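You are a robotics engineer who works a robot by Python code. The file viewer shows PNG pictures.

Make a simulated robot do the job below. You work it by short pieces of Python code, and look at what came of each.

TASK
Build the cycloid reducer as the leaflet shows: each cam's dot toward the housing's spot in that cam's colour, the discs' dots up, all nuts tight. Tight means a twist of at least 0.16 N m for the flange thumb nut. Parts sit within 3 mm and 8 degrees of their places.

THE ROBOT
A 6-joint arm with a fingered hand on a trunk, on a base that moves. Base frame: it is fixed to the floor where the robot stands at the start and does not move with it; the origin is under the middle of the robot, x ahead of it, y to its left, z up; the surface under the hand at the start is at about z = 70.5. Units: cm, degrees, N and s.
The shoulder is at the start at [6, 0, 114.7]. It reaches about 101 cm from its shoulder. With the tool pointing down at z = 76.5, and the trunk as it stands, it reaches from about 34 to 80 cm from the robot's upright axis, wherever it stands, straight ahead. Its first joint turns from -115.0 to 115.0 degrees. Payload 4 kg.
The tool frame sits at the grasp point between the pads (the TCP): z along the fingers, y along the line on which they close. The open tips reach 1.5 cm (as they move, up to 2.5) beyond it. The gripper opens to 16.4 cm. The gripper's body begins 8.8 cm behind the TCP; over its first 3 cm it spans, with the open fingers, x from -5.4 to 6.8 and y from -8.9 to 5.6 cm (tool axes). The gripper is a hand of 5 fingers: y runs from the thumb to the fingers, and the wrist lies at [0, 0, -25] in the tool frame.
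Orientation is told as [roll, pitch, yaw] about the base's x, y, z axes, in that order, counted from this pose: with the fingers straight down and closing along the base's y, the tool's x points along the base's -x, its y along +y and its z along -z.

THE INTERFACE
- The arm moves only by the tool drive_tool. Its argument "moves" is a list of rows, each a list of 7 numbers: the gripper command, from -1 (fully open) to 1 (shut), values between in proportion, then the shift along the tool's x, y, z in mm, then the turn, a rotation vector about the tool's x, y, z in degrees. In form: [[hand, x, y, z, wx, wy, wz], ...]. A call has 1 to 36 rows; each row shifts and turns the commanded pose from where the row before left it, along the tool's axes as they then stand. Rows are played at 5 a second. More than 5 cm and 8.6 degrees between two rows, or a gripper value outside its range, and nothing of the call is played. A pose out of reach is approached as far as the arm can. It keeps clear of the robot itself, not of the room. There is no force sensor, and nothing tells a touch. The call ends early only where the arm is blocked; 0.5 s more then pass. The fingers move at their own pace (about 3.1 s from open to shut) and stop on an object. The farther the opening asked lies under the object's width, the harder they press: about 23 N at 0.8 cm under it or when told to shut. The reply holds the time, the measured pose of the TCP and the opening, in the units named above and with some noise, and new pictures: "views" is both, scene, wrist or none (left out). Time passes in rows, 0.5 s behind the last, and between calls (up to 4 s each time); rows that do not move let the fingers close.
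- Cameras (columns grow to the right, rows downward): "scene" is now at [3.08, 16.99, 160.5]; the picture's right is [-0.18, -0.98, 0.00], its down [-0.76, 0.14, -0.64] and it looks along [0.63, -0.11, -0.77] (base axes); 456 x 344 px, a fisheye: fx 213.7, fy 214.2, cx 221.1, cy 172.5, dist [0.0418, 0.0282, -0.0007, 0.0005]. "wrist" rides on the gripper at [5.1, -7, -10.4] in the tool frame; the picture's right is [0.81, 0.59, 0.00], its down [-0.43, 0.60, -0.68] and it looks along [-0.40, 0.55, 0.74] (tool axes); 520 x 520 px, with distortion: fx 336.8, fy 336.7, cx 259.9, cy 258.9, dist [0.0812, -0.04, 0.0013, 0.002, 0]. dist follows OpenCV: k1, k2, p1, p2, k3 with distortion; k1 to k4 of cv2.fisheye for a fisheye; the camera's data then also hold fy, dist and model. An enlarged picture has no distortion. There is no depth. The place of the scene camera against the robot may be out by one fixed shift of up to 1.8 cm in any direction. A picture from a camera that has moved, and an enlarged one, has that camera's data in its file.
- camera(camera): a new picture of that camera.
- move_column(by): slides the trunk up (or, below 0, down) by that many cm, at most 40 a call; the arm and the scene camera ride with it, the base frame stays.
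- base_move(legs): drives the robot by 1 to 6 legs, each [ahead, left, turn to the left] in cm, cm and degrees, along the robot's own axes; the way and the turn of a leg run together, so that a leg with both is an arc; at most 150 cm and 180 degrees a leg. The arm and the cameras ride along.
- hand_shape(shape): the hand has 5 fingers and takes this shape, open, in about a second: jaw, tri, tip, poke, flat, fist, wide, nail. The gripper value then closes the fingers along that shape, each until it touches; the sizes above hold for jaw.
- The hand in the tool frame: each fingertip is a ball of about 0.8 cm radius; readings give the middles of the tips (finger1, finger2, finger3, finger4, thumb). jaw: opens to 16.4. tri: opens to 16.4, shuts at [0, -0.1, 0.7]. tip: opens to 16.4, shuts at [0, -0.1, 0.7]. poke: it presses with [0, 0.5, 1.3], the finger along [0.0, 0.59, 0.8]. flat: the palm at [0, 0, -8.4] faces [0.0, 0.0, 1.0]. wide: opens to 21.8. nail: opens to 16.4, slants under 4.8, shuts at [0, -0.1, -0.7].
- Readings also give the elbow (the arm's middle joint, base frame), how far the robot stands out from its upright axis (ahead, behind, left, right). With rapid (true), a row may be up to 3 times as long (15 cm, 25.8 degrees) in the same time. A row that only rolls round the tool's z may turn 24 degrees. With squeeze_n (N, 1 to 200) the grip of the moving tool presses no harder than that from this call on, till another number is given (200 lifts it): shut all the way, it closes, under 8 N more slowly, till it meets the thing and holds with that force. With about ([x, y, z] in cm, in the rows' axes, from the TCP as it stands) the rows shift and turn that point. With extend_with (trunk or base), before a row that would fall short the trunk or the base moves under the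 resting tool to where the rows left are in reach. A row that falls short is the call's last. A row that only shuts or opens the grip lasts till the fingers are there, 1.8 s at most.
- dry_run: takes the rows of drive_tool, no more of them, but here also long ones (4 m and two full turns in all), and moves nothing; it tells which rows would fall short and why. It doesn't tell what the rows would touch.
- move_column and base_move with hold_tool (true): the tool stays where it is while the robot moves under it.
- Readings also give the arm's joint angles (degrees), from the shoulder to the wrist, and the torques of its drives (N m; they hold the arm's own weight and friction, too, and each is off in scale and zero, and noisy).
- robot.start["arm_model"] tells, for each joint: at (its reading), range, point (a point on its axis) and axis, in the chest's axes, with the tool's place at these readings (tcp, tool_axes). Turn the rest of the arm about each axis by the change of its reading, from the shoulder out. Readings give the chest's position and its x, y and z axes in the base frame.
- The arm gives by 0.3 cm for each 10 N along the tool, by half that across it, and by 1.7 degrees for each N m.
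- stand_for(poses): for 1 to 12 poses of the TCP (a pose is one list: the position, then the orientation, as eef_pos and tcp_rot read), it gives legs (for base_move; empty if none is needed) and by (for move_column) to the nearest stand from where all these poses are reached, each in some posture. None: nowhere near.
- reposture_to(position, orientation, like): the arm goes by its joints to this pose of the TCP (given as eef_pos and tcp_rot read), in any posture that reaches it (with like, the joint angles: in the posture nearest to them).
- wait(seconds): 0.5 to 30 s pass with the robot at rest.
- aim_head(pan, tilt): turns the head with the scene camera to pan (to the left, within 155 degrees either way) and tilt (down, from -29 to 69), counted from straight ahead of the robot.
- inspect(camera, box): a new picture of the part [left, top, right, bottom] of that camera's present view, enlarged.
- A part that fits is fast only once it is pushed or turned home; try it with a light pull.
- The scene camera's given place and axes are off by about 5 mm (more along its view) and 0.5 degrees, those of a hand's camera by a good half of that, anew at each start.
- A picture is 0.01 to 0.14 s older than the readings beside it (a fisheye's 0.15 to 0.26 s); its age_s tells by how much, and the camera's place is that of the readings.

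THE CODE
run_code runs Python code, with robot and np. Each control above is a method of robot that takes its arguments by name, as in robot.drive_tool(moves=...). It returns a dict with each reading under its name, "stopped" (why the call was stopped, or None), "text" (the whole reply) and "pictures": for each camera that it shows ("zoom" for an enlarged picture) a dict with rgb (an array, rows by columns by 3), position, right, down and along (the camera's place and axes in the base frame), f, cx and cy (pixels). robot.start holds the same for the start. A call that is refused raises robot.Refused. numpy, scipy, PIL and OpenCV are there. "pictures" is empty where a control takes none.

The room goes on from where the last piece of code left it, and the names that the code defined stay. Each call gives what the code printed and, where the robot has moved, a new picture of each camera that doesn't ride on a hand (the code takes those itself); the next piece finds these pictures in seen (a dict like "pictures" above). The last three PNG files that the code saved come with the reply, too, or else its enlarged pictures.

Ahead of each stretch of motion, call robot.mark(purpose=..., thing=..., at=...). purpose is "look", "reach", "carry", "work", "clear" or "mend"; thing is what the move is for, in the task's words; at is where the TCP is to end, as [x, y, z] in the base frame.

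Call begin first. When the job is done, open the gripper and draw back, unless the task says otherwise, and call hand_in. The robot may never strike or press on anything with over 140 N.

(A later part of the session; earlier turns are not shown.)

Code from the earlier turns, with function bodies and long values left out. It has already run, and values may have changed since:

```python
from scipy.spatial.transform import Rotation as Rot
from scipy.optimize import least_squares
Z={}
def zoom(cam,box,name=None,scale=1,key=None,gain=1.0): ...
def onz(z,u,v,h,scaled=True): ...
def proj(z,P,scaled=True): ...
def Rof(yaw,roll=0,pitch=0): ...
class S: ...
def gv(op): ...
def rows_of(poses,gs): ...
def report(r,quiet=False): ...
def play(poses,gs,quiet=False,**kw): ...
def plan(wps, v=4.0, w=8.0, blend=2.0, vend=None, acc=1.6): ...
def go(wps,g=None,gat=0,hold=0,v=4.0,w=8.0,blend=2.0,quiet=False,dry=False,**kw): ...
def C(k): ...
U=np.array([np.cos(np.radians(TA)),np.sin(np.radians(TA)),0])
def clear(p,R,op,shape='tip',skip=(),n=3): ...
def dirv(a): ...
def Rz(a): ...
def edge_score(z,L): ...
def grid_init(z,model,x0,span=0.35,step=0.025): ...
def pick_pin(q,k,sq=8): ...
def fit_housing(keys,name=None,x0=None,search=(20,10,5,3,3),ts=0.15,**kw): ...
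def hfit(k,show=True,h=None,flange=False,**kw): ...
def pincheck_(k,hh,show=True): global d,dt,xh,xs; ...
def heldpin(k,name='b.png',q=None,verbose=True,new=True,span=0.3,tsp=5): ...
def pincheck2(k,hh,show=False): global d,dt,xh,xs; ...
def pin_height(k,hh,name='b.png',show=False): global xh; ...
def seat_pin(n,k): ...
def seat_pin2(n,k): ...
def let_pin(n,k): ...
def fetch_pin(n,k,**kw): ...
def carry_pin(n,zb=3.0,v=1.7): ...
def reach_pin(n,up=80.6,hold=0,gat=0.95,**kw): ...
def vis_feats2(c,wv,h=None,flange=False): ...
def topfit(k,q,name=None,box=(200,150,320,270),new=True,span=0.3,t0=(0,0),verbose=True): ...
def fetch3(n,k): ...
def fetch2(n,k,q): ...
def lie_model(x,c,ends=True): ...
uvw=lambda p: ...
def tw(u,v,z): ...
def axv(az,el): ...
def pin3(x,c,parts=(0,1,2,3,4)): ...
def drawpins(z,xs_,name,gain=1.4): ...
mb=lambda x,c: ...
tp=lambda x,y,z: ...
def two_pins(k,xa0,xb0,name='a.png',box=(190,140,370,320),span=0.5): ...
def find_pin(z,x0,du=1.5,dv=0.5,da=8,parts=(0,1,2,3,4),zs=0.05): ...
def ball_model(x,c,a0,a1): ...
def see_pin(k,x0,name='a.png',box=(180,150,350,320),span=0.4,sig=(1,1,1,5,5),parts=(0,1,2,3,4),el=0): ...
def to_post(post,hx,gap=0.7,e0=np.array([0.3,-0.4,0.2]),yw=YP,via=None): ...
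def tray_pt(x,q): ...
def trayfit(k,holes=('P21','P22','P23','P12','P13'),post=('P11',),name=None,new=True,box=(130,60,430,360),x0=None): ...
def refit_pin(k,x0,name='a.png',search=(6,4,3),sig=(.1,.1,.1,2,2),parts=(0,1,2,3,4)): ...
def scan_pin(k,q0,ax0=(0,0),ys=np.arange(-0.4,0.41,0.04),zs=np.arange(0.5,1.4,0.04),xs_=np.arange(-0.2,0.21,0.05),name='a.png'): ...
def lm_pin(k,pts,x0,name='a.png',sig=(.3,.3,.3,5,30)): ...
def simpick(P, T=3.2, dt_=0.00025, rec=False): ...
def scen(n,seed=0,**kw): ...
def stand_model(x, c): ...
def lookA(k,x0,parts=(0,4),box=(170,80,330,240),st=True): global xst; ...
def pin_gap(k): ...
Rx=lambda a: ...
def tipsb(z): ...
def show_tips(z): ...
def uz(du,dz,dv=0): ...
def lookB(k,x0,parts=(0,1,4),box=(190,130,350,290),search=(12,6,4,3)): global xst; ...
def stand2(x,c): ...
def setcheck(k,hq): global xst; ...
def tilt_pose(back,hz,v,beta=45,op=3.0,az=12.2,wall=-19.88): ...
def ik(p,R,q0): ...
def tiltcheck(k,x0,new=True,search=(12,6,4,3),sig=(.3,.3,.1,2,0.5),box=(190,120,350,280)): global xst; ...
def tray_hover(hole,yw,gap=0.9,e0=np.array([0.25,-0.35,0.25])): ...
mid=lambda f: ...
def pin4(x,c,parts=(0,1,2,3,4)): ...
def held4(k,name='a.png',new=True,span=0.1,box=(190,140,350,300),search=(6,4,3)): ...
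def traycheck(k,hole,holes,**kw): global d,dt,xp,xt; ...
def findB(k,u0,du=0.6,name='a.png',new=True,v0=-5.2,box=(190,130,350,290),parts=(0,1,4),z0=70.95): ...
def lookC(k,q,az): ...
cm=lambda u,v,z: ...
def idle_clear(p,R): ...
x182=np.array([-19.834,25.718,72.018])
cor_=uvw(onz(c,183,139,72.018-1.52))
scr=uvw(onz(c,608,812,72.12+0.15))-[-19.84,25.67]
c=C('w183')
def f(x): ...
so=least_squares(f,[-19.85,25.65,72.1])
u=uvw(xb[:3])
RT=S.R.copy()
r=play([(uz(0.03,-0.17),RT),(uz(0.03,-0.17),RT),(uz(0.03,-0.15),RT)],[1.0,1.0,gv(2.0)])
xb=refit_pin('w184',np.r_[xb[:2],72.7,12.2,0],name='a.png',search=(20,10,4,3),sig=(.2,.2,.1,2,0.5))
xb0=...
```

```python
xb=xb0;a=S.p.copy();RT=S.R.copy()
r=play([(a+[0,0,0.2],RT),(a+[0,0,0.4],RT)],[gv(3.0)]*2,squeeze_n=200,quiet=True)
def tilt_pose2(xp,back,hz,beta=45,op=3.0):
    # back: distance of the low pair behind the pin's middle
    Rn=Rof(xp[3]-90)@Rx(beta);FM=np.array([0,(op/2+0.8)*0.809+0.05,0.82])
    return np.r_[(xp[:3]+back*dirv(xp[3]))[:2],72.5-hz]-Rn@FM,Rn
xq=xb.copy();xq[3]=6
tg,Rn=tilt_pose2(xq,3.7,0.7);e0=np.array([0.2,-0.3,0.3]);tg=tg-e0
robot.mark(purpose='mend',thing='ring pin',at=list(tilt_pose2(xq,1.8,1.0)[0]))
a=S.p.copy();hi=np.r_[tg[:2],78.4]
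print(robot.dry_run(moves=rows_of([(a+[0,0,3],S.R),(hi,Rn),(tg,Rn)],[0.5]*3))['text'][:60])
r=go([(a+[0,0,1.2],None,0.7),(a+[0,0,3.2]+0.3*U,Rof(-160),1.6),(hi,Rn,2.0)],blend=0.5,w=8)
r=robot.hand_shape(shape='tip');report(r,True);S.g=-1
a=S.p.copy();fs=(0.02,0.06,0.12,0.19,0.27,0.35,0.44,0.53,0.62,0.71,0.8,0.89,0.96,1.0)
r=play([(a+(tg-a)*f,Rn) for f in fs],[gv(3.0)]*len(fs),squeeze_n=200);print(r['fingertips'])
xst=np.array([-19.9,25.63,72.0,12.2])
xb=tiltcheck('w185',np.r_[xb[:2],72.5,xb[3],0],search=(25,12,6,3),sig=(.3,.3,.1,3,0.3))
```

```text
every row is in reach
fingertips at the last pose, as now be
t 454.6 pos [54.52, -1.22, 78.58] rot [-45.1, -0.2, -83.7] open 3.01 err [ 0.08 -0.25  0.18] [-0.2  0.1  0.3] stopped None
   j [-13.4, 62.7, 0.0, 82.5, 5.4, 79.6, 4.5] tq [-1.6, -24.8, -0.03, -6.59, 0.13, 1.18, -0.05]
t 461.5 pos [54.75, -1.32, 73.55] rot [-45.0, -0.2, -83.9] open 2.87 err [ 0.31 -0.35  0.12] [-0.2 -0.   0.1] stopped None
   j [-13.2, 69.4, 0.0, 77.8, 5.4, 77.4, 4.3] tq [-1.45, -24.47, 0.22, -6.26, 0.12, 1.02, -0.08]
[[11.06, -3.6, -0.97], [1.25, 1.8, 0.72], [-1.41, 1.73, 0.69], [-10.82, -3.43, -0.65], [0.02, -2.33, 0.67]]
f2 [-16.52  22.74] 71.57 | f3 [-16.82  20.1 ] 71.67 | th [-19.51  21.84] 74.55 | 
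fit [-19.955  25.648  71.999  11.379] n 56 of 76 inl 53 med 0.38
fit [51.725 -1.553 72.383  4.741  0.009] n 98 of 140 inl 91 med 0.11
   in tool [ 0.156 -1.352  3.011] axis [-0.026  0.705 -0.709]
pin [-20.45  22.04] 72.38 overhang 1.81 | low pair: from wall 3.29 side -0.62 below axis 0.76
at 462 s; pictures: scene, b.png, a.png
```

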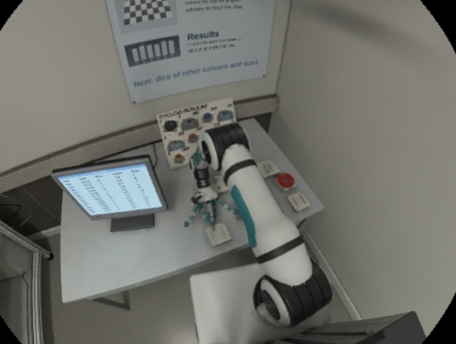

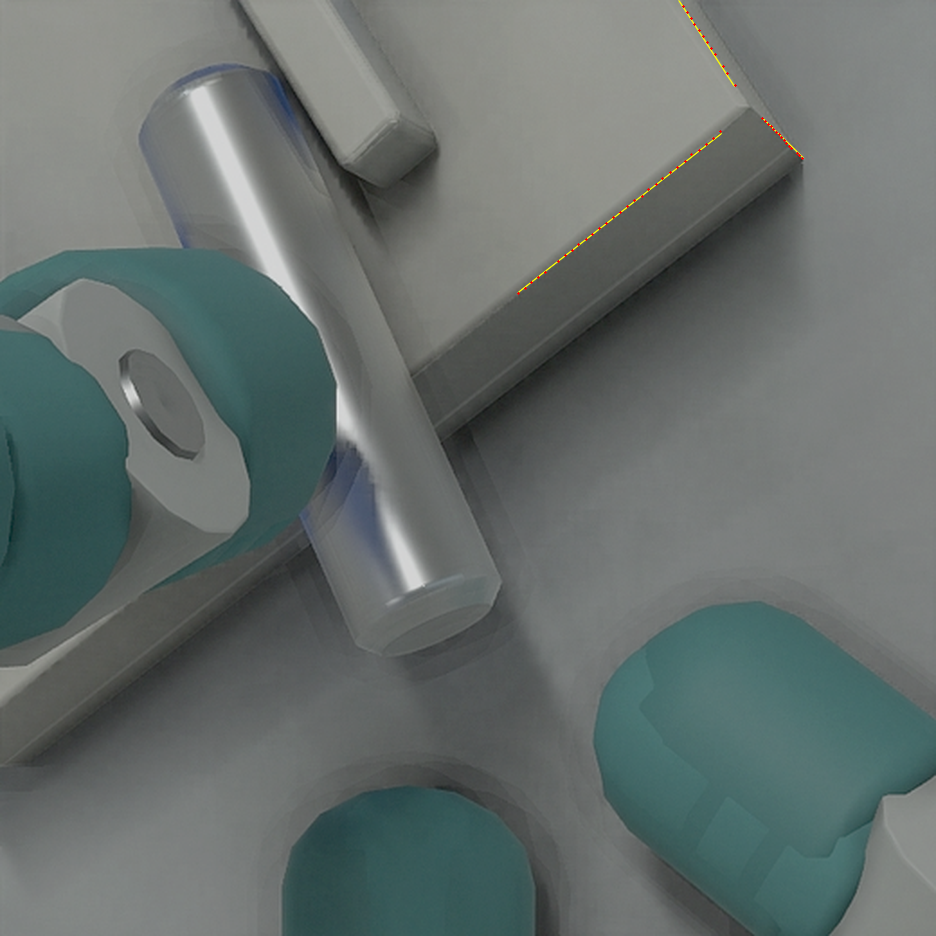

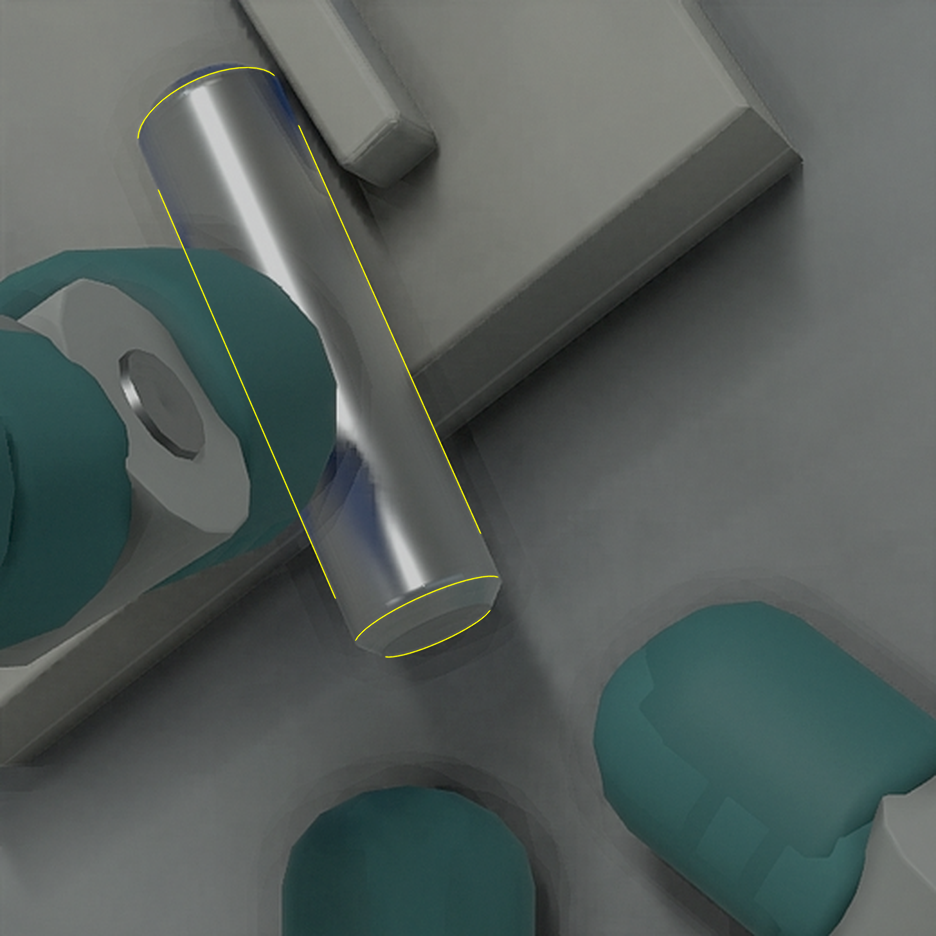

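```python
P0_=S.p.copy();RT=S.R.copy();fa,fb=dirv(xb[3]),dirv(xb[3]+90)
fz=lambda f,z,s=0:P0_+f*fa+s*fb+[0,0,z]
r=go([(fz(-0.5,-0.17,0.1),None,0.6),(fz(-1.92,-0.2,0.1),None,0.6)],blend=0.25);print(r['fingertips'])
xb=tiltcheck('w186',xb,sig=(.3,.3,.1,2,0.3))
T=tipsb(Z['w186']);m=(T[1]+T[2])/2-xb[:3];print('behind centre',(m@fa).round(2),'side',(m@fb).round(2))
```

```text
t 462.8 pos [52.81, -1.16, 73.23] rot [-45.0, -0.2, -83.9] open 2.87 err [ 0.29 -0.13 -0.  ] [-0.2 -0.   0.1] stopped None
   j [-13.7, 67.9, 0.0, 82.3, 5.8, 74.4, 4.3] tq [-0.86, -24.5, 0.14, -5.66, 0.02, 0.97, -0.16]
[[11.06, -3.6, -0.97], [1.25, 1.8, 0.72], [-1.41, 1.73, 0.69], [-10.82, -3.43, -0.65], [0.02, -2.33, 0.67]]
f2 [-18.49  23.14] 71.31 | f3 [-18.8   20.49] 71.4 | th [-21.48  22.24] 74.28 | 
fit [-20.048  25.572  72.     11.859] n 74 of 76 inl 74 med 0.12
fit [51.714 -1.639 72.478  4.938  0.389] n 92 of 140 inl 87 med 0.13
   in tool [-0.121 -0.206  1.347] axis [-0.022  0.701 -0.713]
pin [-20.47  21.96] 72.48 overhang 1.88 | low pair: from wall 1.4 side -0.14 below axis 1.13
behind centre 1.83 side 0.1
at 463 s; pictures: scene, b.png, a.png
```

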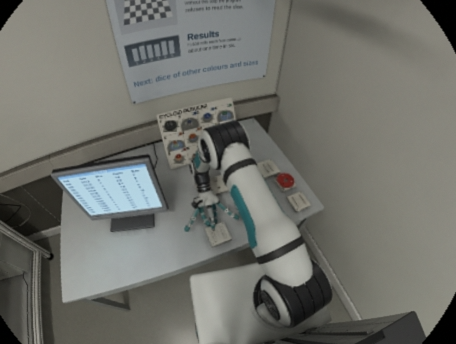

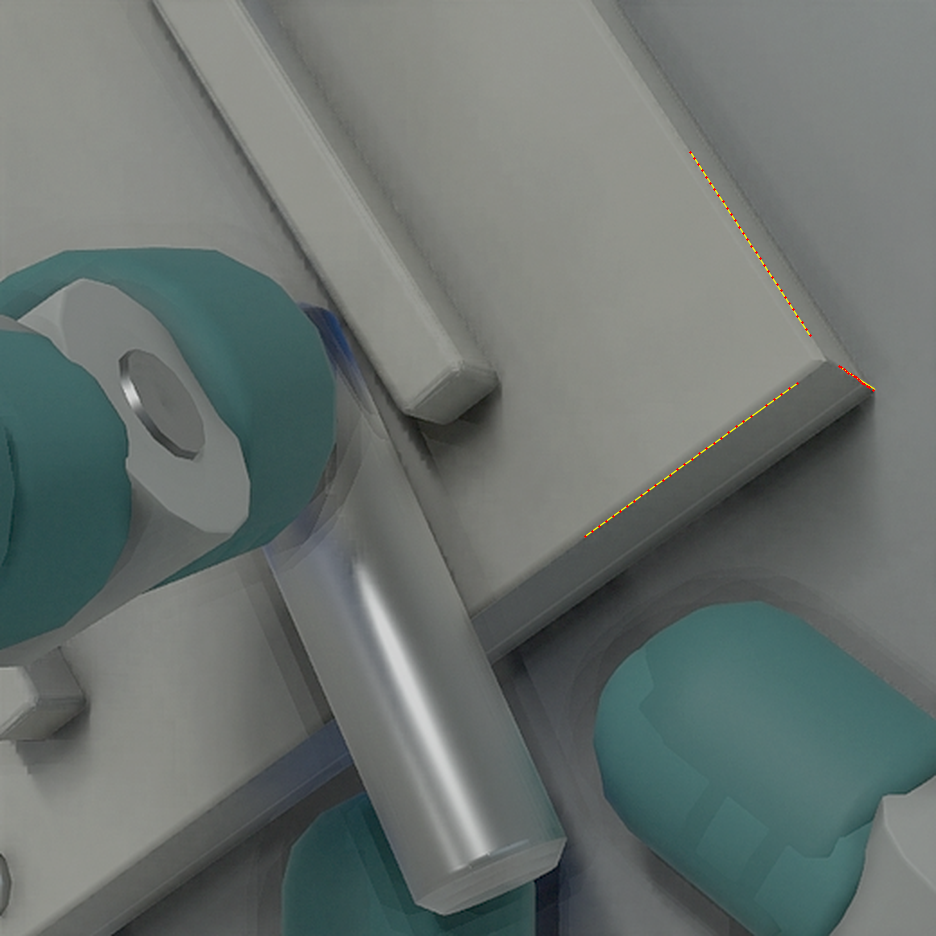

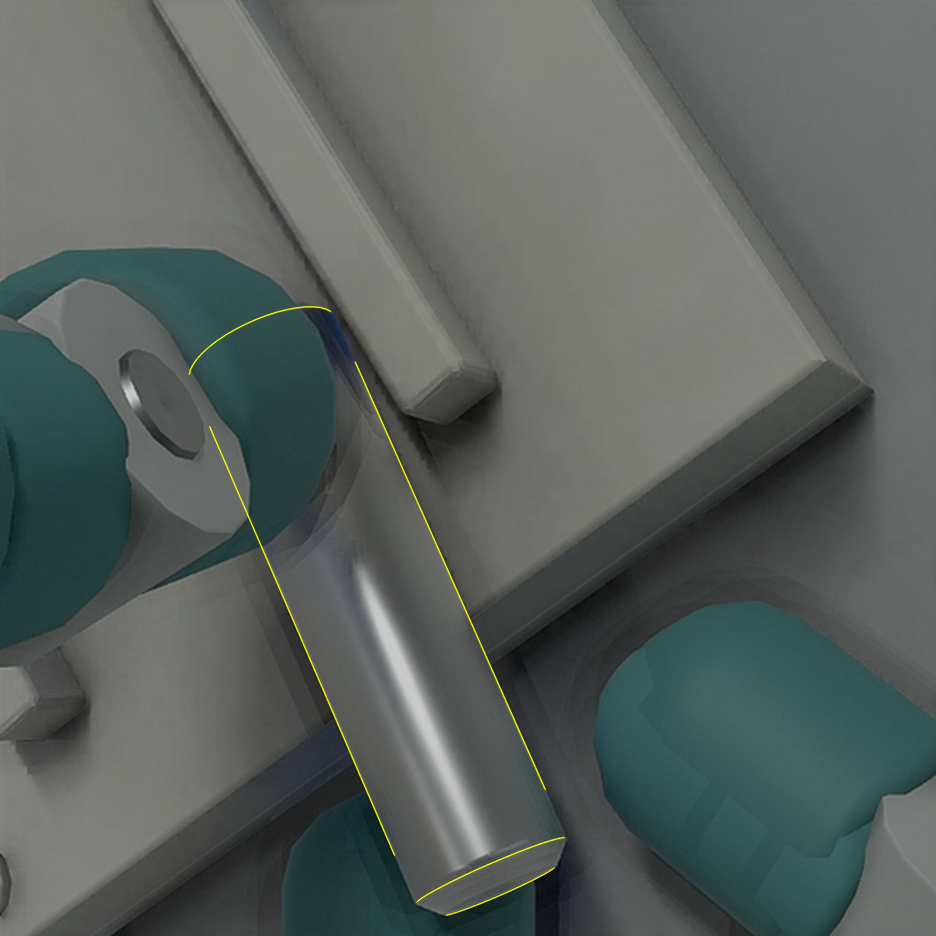

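```python
P0_=S.p.copy();RT=S.R.copy()
pts=[(-0.05,0.08,-0.1),(0,0.18,-0.13),(0.05,0.3,-0.13),(0.05,0.35,-0.13),(0.05,0.35,-0.13),(0.05,0.35,-0.13)]
r=play([(fz(*q),RT) for q in pts],[gv(2.5),gv(1.9),gv(1.3),1,1,1],squeeze_n=9);print(r['fingertips'])
x0=xb.copy();x0[2]+=0.4;x0[4]=12
xb=see_pin('w187p',x0,box=(190,140,350,300),span=0.3,sig=(1,1,0.3,5,10),el=9)
```

```text
t 464.8 pos [52.72, -1.42, 73.75] rot [-45.0, -0.2, -83.9] open 1.9 err [ 0.14 -0.26  0.17] [-0.2 -0.   0.1] stopped None
   j [-13.5, 67.3, 0.0, 82.7, 5.7, 74.8, 4.2] tq [-1.32, -23.52, 0.25, -5.97, 0.04, 0.86, -0.09]
[[9.6, -3.11, 0.14], [0.91, 1.06, 0.49], [-0.91, 1.13, 0.46], [-9.43, -2.98, 0.38], [0.05, -1.24, 0.42]]
fit [51.554 -1.685 72.976  5.245 13.929] n 78 of 140 inl 70 med 0.14
   uv [-20.64  21.94] in tool [ 0.101 -0.391  1.556] axis [-0.018  0.514 -0.857]
at 465 s; pictures: scene, a.png
```

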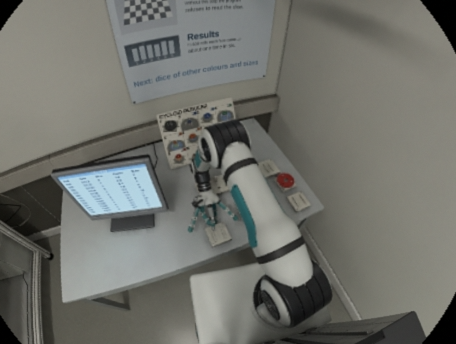

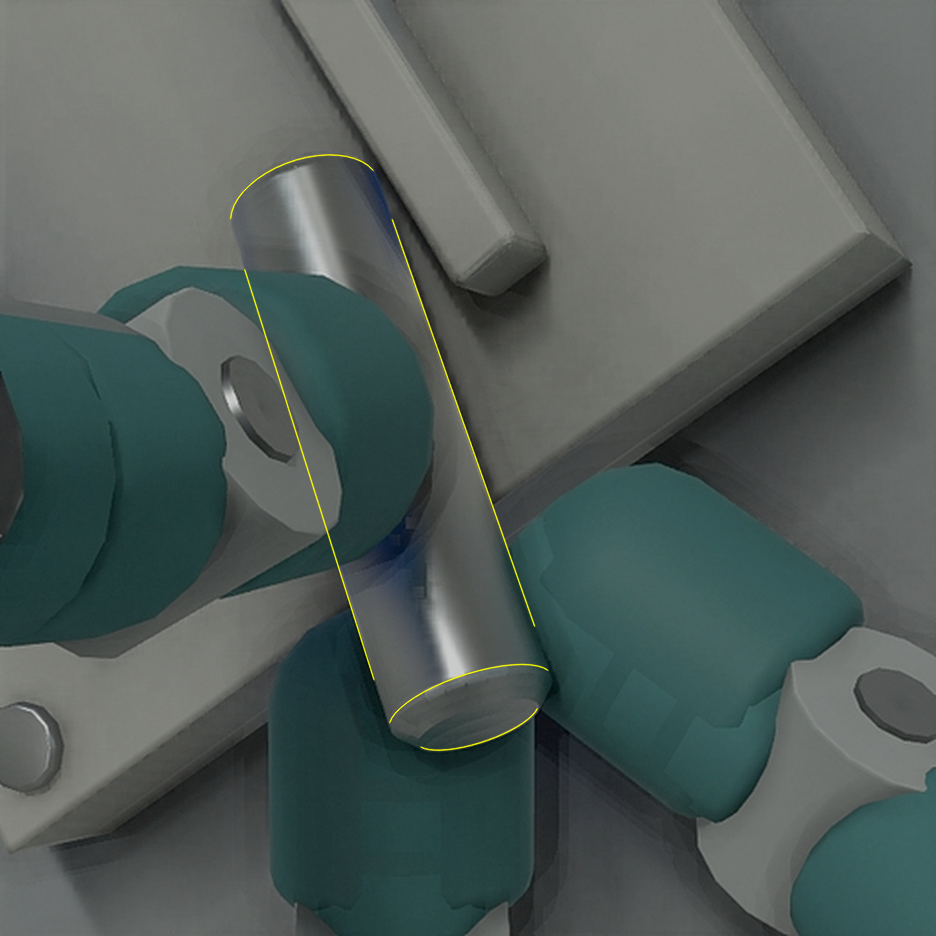

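```python
P0_=S.p.copy();RT=S.R.copy()
r=play([(fz(*q),RT) for q in [(0,0.2),(-0.1,0.5),(-0.3,0.8)]],[1]*3,squeeze_n=14,quiet=True)
r=play([(fz(*q),RT) for q in [(-0.4,1.05),(-0.6,1.35),(-0.75,1.6),(-0.8,1.65)]],[1]*4,squeeze_n=19);print(r['fingertips'])
S.ax=np.array([-0.0,-0.3,0.954]);S.held=np.array([0.06,0.5,-0.45])
xp,foot=held4('w188',search=(16,8,4,3));print(foot)
```

```text
t 466.7 pos [52.03, -1.52, 75.43] rot [-44.8, -0.2, -83.8] open 1.63 err [ 0.24 -0.3   0.2 ] [-0.2 -0.2  0.2] stopped None
   j [-13.7, 64.2, 0.0, 86.1, 5.8, 74.3, 4.3] tq [-1.51, -23.71, 0.23, -6.06, 0.1, 1.13, -0.1]
[[8.96, -2.9, 0.49], [0.8, 1.05, 0.39], [-0.88, 0.93, 0.42], [-8.97, -2.91, 0.46], [0.05, -0.99, 0.35]]
fit [50.674 -1.683 74.287 -5.9   63.477] n 84 of 140 inl 75 med 0.14
top in tool [ 0.024  0.588 -0.421] ax [ 0.017 -0.32   0.947] tilt [-5.9  63.48]
[48.621 -1.873 73.27 ]
at 467 s; pictures: scene, a.png
```

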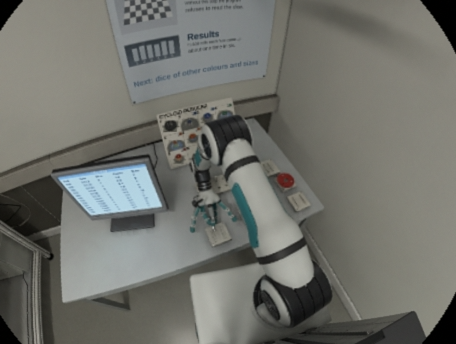

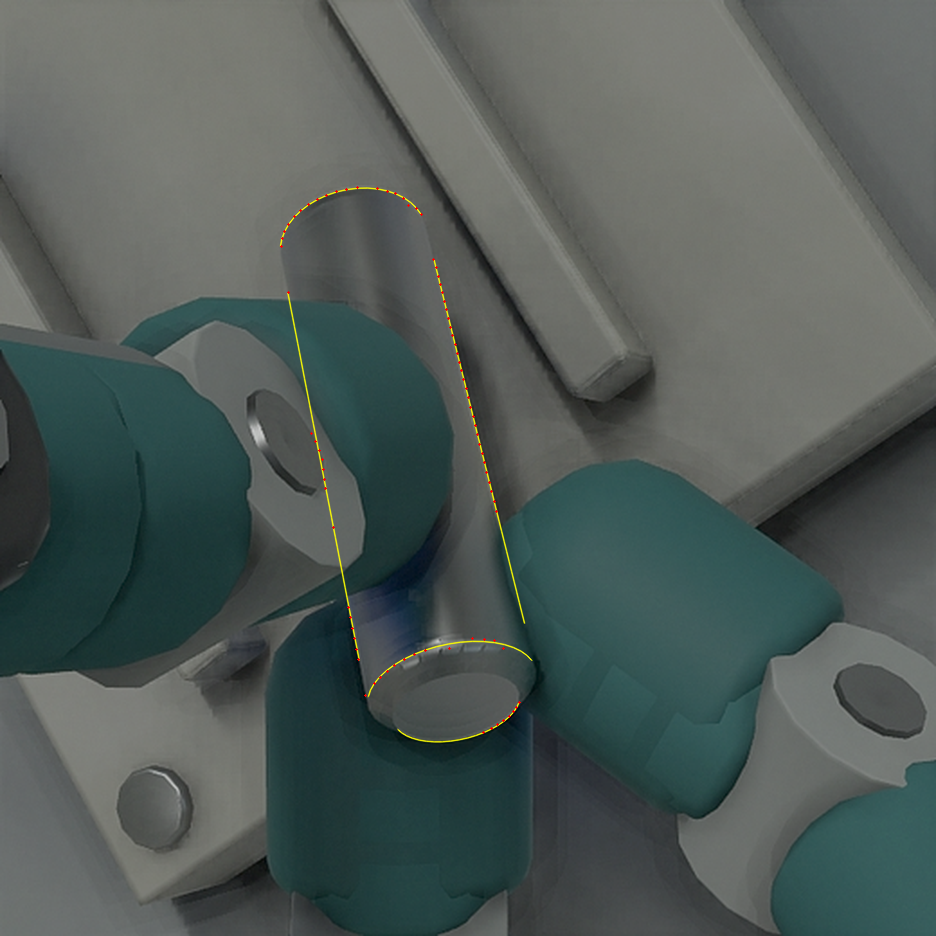

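```python
best=None
for hole,yw in (('P25',-110),('P14',-110),('P14',-100),('P24',-110)):
    tg,Rn=tray_hover(hole,yw,e0=np.array([0.15,-0.45,0.4]));a=S.p.copy();e0=np.array([0.25,-0.35,0.3])
    W=[(a+[0,0,1.5]+0.5*U,mid(0.1),1.0),(np.r_[(a+(tg-a)*0.5)[:2],78.6],mid(0.6),1.6),(tg+[0,0,1.6],Rn,1.6),(tg,None,0.7)]
    poses,ss=plan(W,4,6,1.0)
    c1=min(clear(p+e0,R,1.2,'held',n=1)[0] for p,R in poses);c2=clear(tg+e0-[0,0,2.0],Rn,2.6,'held',n=2)
    print(hole,yw,len(poses),c1,c2)
```

```text
P25 -110 22 (1.03, 'P23', 'f1') [(0.3, 'tray', 'f1'), (0.47, 'P23', 'f1')]
P14 -110 19 (0.91, 'P11', 'f1') [(0.3, 'tray', 'f1'), (0.75, 'P11', 'f1')]
P14 -100 19 (-0.04, 'P11', 'f1') [(-1.06, 'P11', 'f1'), (0.3, 'tray', 'f1')]
P24 -110 21 (1.17, 'P11', 'f1') [(0.3, 'tray', 'f1'), (1.68, 'P23', 'th')]
at 467 s; pictures: none, as the robot has not moved
```

```python
robot.mark(purpose='mend',thing='ring pin',at=list(tg+e0-[0,0,1.9]))
r=go(W,blend=1.0,w=6);print(r['fingertips'])
xt=np.r_[70.26,-0.13,72.04,12.1]
traycheck('w189','P24',('P13','P14','P24'),search=(10,6,4,3))
```

```text
t 471.3 pos [76.57, -10.42, 76.76] rot [18.9, -0.9, -110.1] open 0.0 err [ 0.24 -0.11  0.28] [-0.  -0.2  0.1] stopped None
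   j [-5.9, 52.6, 0.0, 95.6, -31.4, 17.5, 55.2] tq [-1.04, -23.25, 0.13, -7.41, -0.15, -0.3, -0.06]
[[8.96, -2.9, 0.49], [0.45, 0.5, 0.94], [-0.46, 0.56, 0.94], [-8.97, -2.91, 0.46], [0.03, -0.41, 0.6]]
fit [70.253 -0.139 71.995 12.076] n 87 of 90 inl 87 med 0.15
fit [ 77.064 -10.721  75.098  -0.678   0.032] n 43 of 140 inl 26 med 0.57
top in tool [-0.009  0.586 -0.392] ax [ 0.007 -0.318  0.948] tilt [-0.68  0.03]
foot off hole [0.056 0.12  0.804]
at 471 s; pictures: scene, b.png, a.png
```

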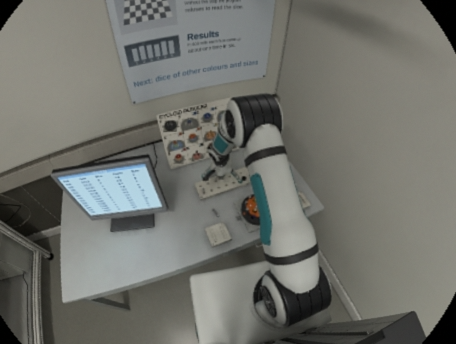

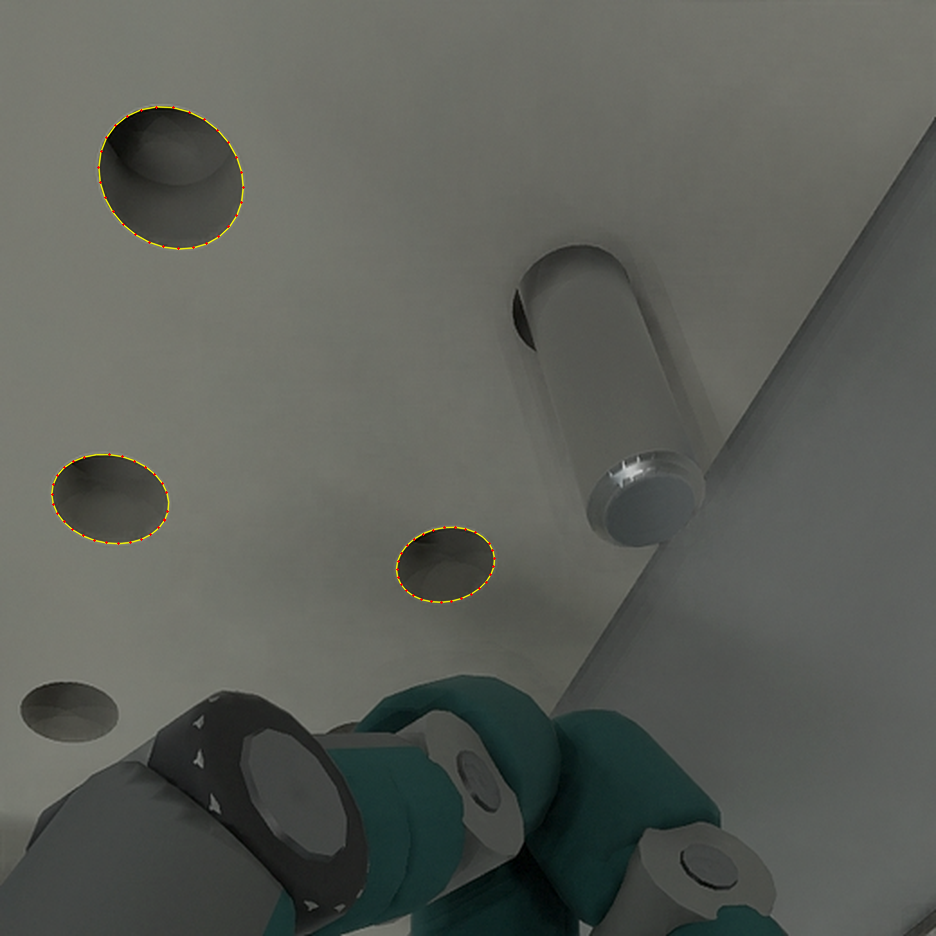

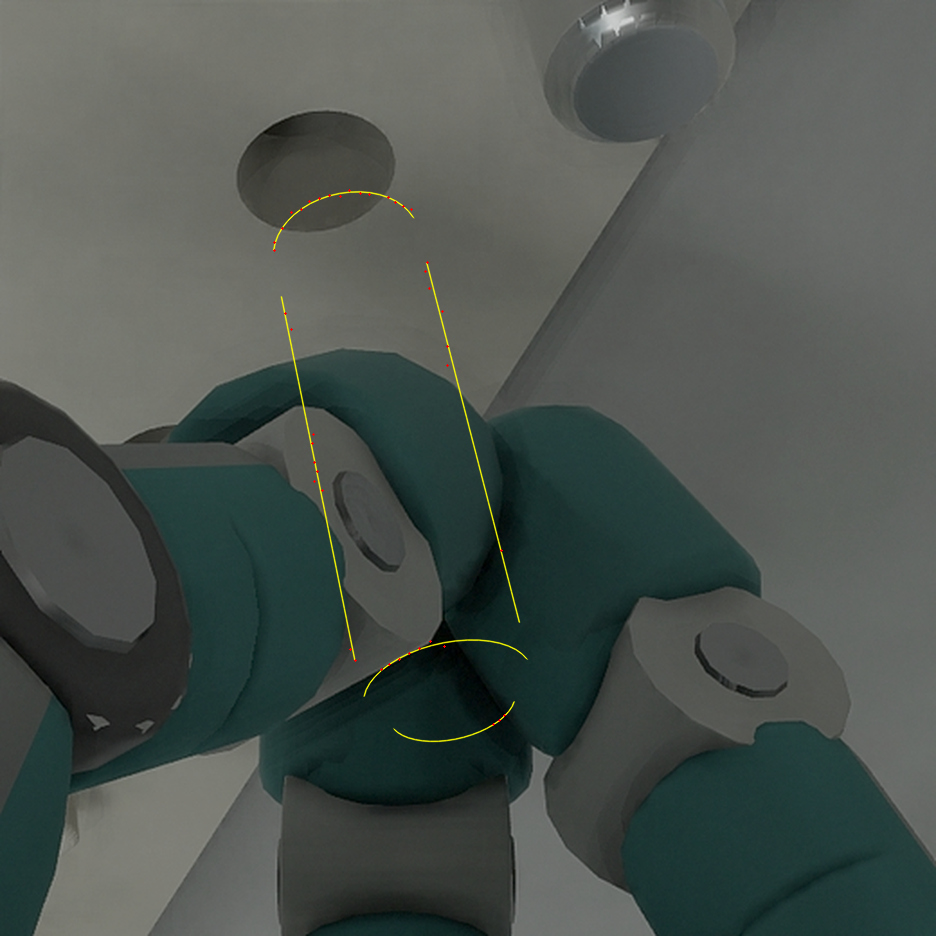

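```python
z=zoom('scene',[190,185,250,245],'a.png',2.2,key='s190',gain=1.2)
z=zoom('scene',[204,200,228,224],'b.png',2.2,key='s190z',gain=1.2)
```

```text
at 471 s; pictures: a.png, b.png
```

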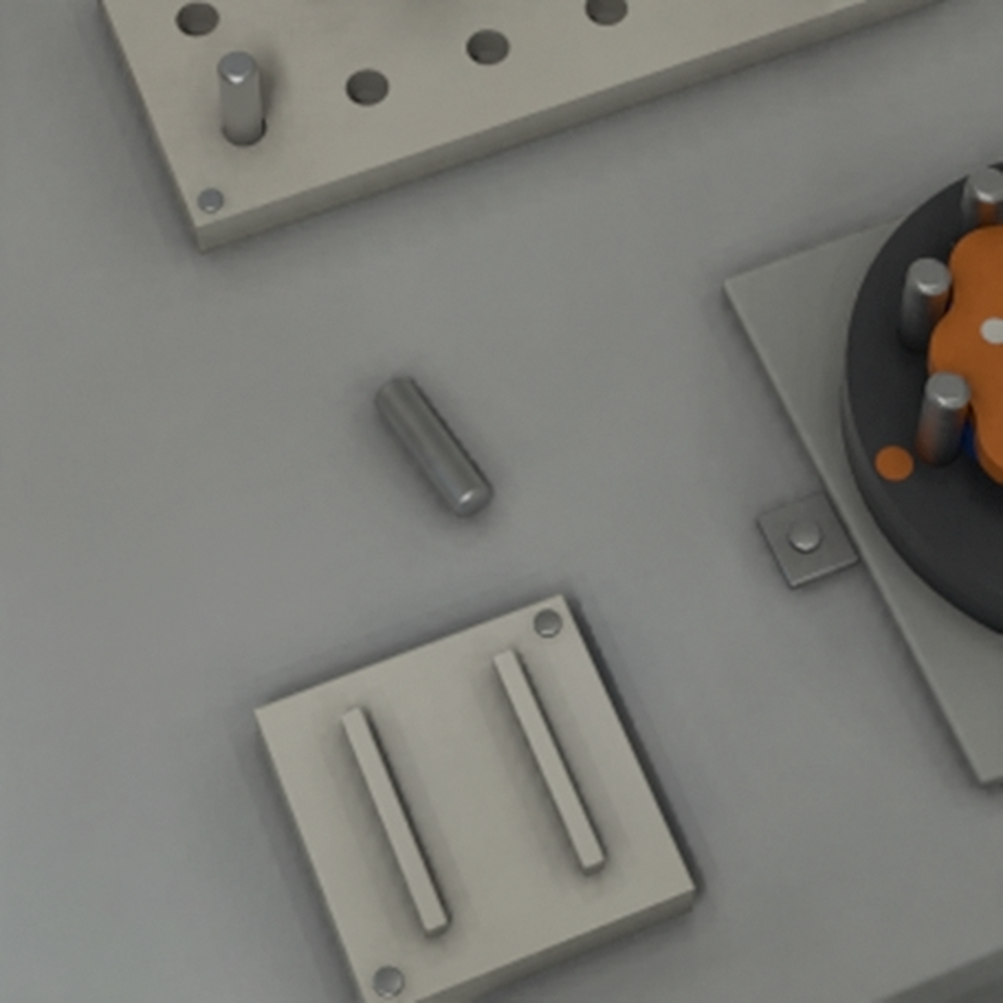

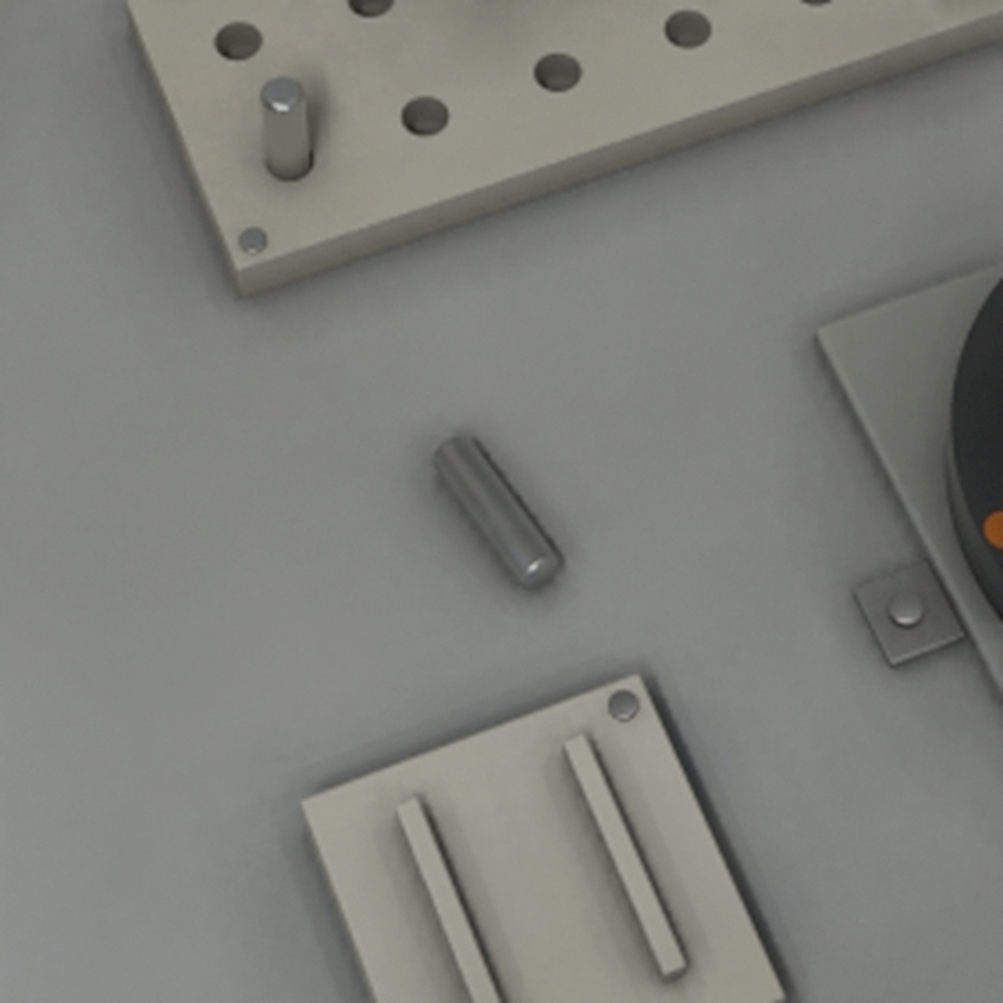

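```python
c=C('s190z')
ref=[uvw(onz(c,*p,72.0)) for p in ((303,801),(640,676))];print('stand corners',ref)
off=np.mean([np.array([-19.9,25.6])-ref[0],np.array([-19.9,16.77])-ref[1]],0);print(off)
x0=np.r_[(onz(c,453,455,70.9)+onz(c,541,570,70.9))/2,22,0]
xs_=find_pin(Z['s190z'],x0,du=0.4,dv=0.5,da=8,zs=0.02);drawpins(Z['s190z'],[xs_],'a.png')
ub=uvw(xs_[:3])+off;xb=np.r_[tw(*ub,70.88),xs_[3],0];print(ub,xb)
for yw in (xb[3]-180,):
    for dv in (0,3,7):
        p=xb[:3]+dv*dirv(xb[3]+90)+[0,0,1.9];print(dv,uvw(p),clear(p,Rof(yw),2.4,'tip',n=3))
```

```text
stand corners [array([-19.95,  25.5 ]), array([-20.03,  16.57])]
[0.09 0.15]
fit [59.127 -4.155 70.902 25.935  0.012] n 104 of 140 inl 69 med 0.69
   uv [-13.76  17.93] in tool [-43.678  56.013  49.122]
[-13.67  18.08] [59.184 -3.988 70.88  25.935  0.   ]
0 [-13.67  18.08] [(0.33, 'rail2', 'f4'), (0.83, 'bstand', 'f4'), (1.5, 'tray', 'f1')]
3 [-14.38  20.99] [(0.8, 'rail1', 'f4'), (0.83, 'bstand', 'f4'), (1.82, 'rail2', 'f4')]
7 [-15.33  24.88] [(0.83, 'bstand', 'f4'), (1.56, 'rail1', 'f4'), (4.17, 'rail2', 'f3')]
at 471 s; pictures: a.png
```

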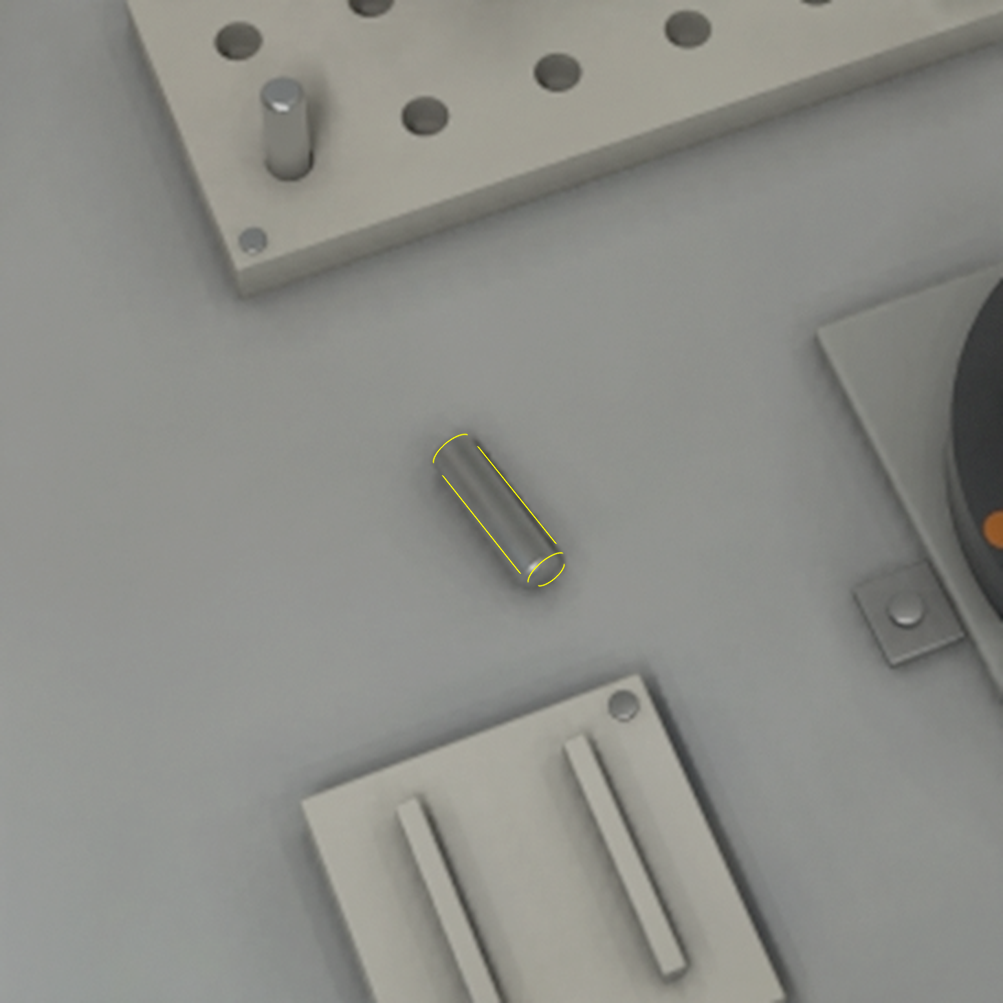

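```python
Ry=lambda a:Rot.from_euler('y',a,degrees=True).as_matrix()
Rn=Rof(24.5-180)@Ry(-2);print('idle z',(Rn@[-11.2,-3.6,-1])[2],(Rn@[11.2,-3.6,-1])[2])
if (Rn@[-11.2,-3.6,-1])[2]<(Rn@[11.2,-3.6,-1])[2]:Rn=Rof(24.5-180)@Ry(2)
e0=np.array([0.25,-0.25,0.25]);tg=np.r_[xb[:2],70.9+3.1]-e0+0.3*dirv(24.5)
robot.mark(purpose='mend',thing='ring pin',at=list(np.r_[xb[:2],72.3]))
a=S.p.copy()
W=[(a+[-0.5,0,2.8],None,2),(tg+[2,-1,5.2],Rn,4),(tg+[0,0,2.5],None,2),(tg,None,1.2)]
poses,ss=plan(W,4,8,1.0);print(min(clear(p+e0,R,1.0,'held',n=1)[0] for p,R in poses))
r=go(W,g=gv(0.9),gat=0.5,blend=1.0,squeeze_n=200);print(r['fingertips'])
z=zoom('wrist',[190,130,350,290],None,1.8,key='w191',gain=1.5);show_tips(z)
xb=find_pin(z,np.r_[xb[:2],70.88,24,0],du=0.6,dv=0.6,da=6,zs=0.03);drawpins(z,[xb],'a.png')
```

```text
idle z 1.3902651900871066 0.6085164639510849
(0.29, 'tray', 'f1')
t 474.2 pos [59.41, -3.99, 74.08] rot [0.3, -2.0, -155.3] open 0.9 err [ 0.2  -0.38  0.33] [-0.3 -0.1  0.2] stopped None
   j [-11.8, 47.7, 0.0, 111.3, -1.6, 22.7, 79.2] tq [-1.13, -20.89, 0.21, -5.16, 0.09, -0.02, -0.13]
[[11.27, -3.69, -1.13], [0.72, 0.97, 0.62], [-0.81, 1.0, 0.62], [-11.39, -3.64, -1.15], [0.01, -1.23, 0.67]]
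f2 [-12.29  17.09] 73.19 | f3 [-13.78  16.73] 73.25 | th [-13.46  19.09] 73.16 | 
fit [59.261 -3.957 70.886 23.841  0.018] n 58 of 140 inl 45 med 0.19
   uv [-13.59  18.09] in tool [-0.225 -0.175  3.098]
at 474 s; pictures: scene, a.png
```

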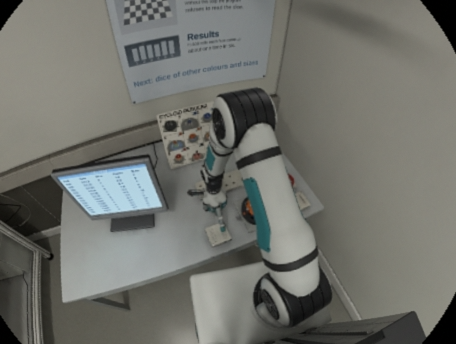

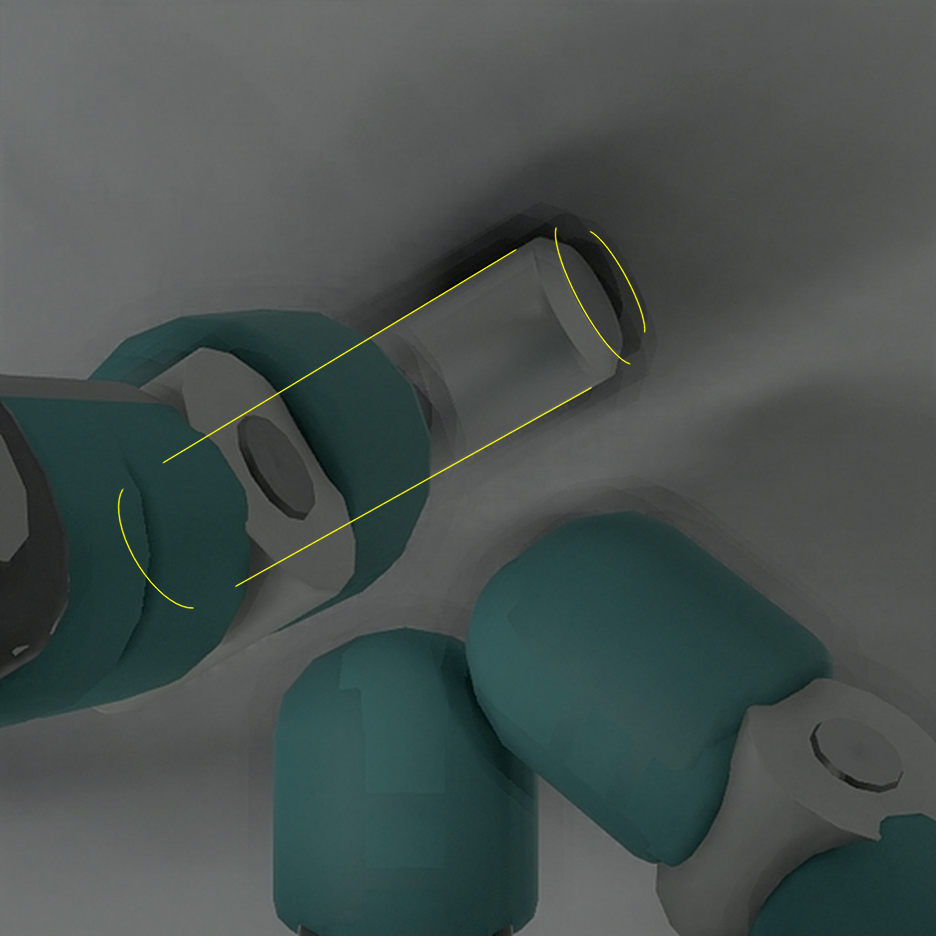

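```python
P0_=S.p.copy();RT=S.R.copy();sh=RT@np.array([-0.15,-0.15,0]);sh[2]=0
R2=Rz(-12.3)@RT;zc=P0_[2]-1.72
end=np.r_[(tw(-14.0,24.6,0)-e0)[:2],zc-0.03]
W=[(np.r_[(P0_+sh)[:2],zc+0.4],None,0.7),(np.r_[(P0_+sh)[:2],zc],None,0.4)]
poses,_=plan(W,4,8,0.1);a=poses[-1][0]
for f in (0.04,0.13,0.27,0.42,0.58,0.73,0.87,0.96,1.0):poses.append((a+(end-a)*f,Rz(-12.3*f)@RT))
print(min(clear(p+e0,R,0.9,'tip',n=1)[0] for p,R in poses))
r=play(poses,[S.g]*len(poses));print(r['fingertips'])
z=zoom('wrist',[190,130,350,290],'a.png',1.8,key='w192',gain=1.5)
```

```text
(0.21, 'rail1', 'f4')
t 477.1 pos [57.46, 2.15, 72.19] rot [0.2, -1.8, -167.5] open 0.97 err [ 0.23 -0.41  0.19] [-0.2 -0.2  0.3] stopped None
   j [-19.4, 50.2, 0.0, 110.6, 0.4, 21.0, 97.1] tq [-1.28, -20.46, 0.15, -4.9, 0.15, 0.01, -0.14]
[[11.27, -3.69, -1.13], [0.84, 1.03, 0.58], [-0.71, 1.08, 0.69], [-11.39, -3.64, -1.15], [-0.06, -1.3, 0.66]]
at 477 s; pictures: scene, a.png
```

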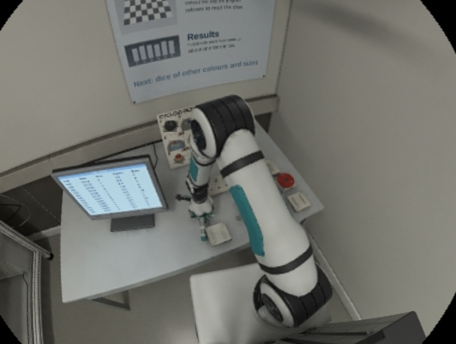

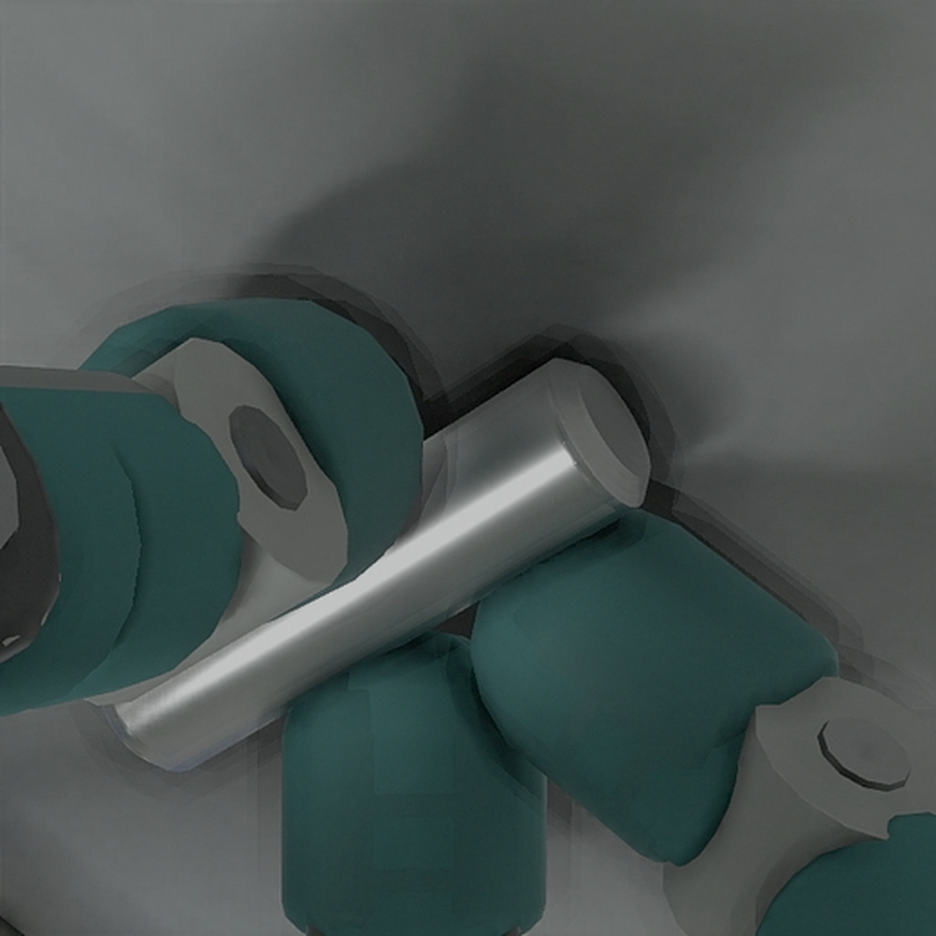

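```python
a=S.p.copy();Rn=Rof(-167.8)
r=play([(a,S.R),(a+[0,0,0.5],S.R),(a+[0,0,1.7],Rn),(a+[0,0,2.9],Rn),(a+[0,0,3.2],Rn)],[gv(1.8)]*5,quiet=True)
r=robot.hand_shape(shape='nail');report(r,True);S.g=-1
a=S.p.copy();n=13
r=play([(a-[0,0,2.0*max(0,(i-5)/(n-6))],S.R) for i in range(n)],[gv(2.2)]*n,squeeze_n=200);print(r['fingertips'])
z=zoom('wrist',[190,130,350,290],None,1.8,key='w193',gain=1.5);show_tips(z)
x0=grid_init(z,lambda x,c:pin3(x,c),np.r_[tw(-14.4,24.55,70.88),12.2,0],0.5,0.04)
xb=refit_pin('w193',x0,name='a.png',search=(6,4,3),sig=(.2,.2,.04,3,0.2));print(uvw(xb[:3]))
```

```text
t 485.2 pos [57.42, 2.36, 73.39] rot [0.0, 0.1, -167.5] open 2.25 err [ 0.19 -0.2   0.19] [ 0.  -0.1  0.3] stopped None
   j [-19.6, 47.8, 0.0, 113.0, -0.2, 19.0, 97.9] tq [-1.36, -20.43, 0.21, -5.35, 0.02, -0.08, -0.05]
[[11.17, -3.57, -1.1], [1.17, 1.57, -0.68], [-1.1, 1.46, -0.76], [-11.3, -3.62, -1.16], [0.03, -1.9, -0.83]]
f2 [-12.71  22.88] 74.02 | f3 [-14.98  22.98] 74.1 | th [-13.86  26.35] 74.17 | 
fit [57.169  2.022 70.907 14.607  0.105] n 87 of 140 inl 85 med 0.07
   in tool [-0.458  0.184  2.577] axis [ 0.999 -0.039 -0.003]
[-14.37  24.38]
at 485 s; pictures: scene, a.png
```

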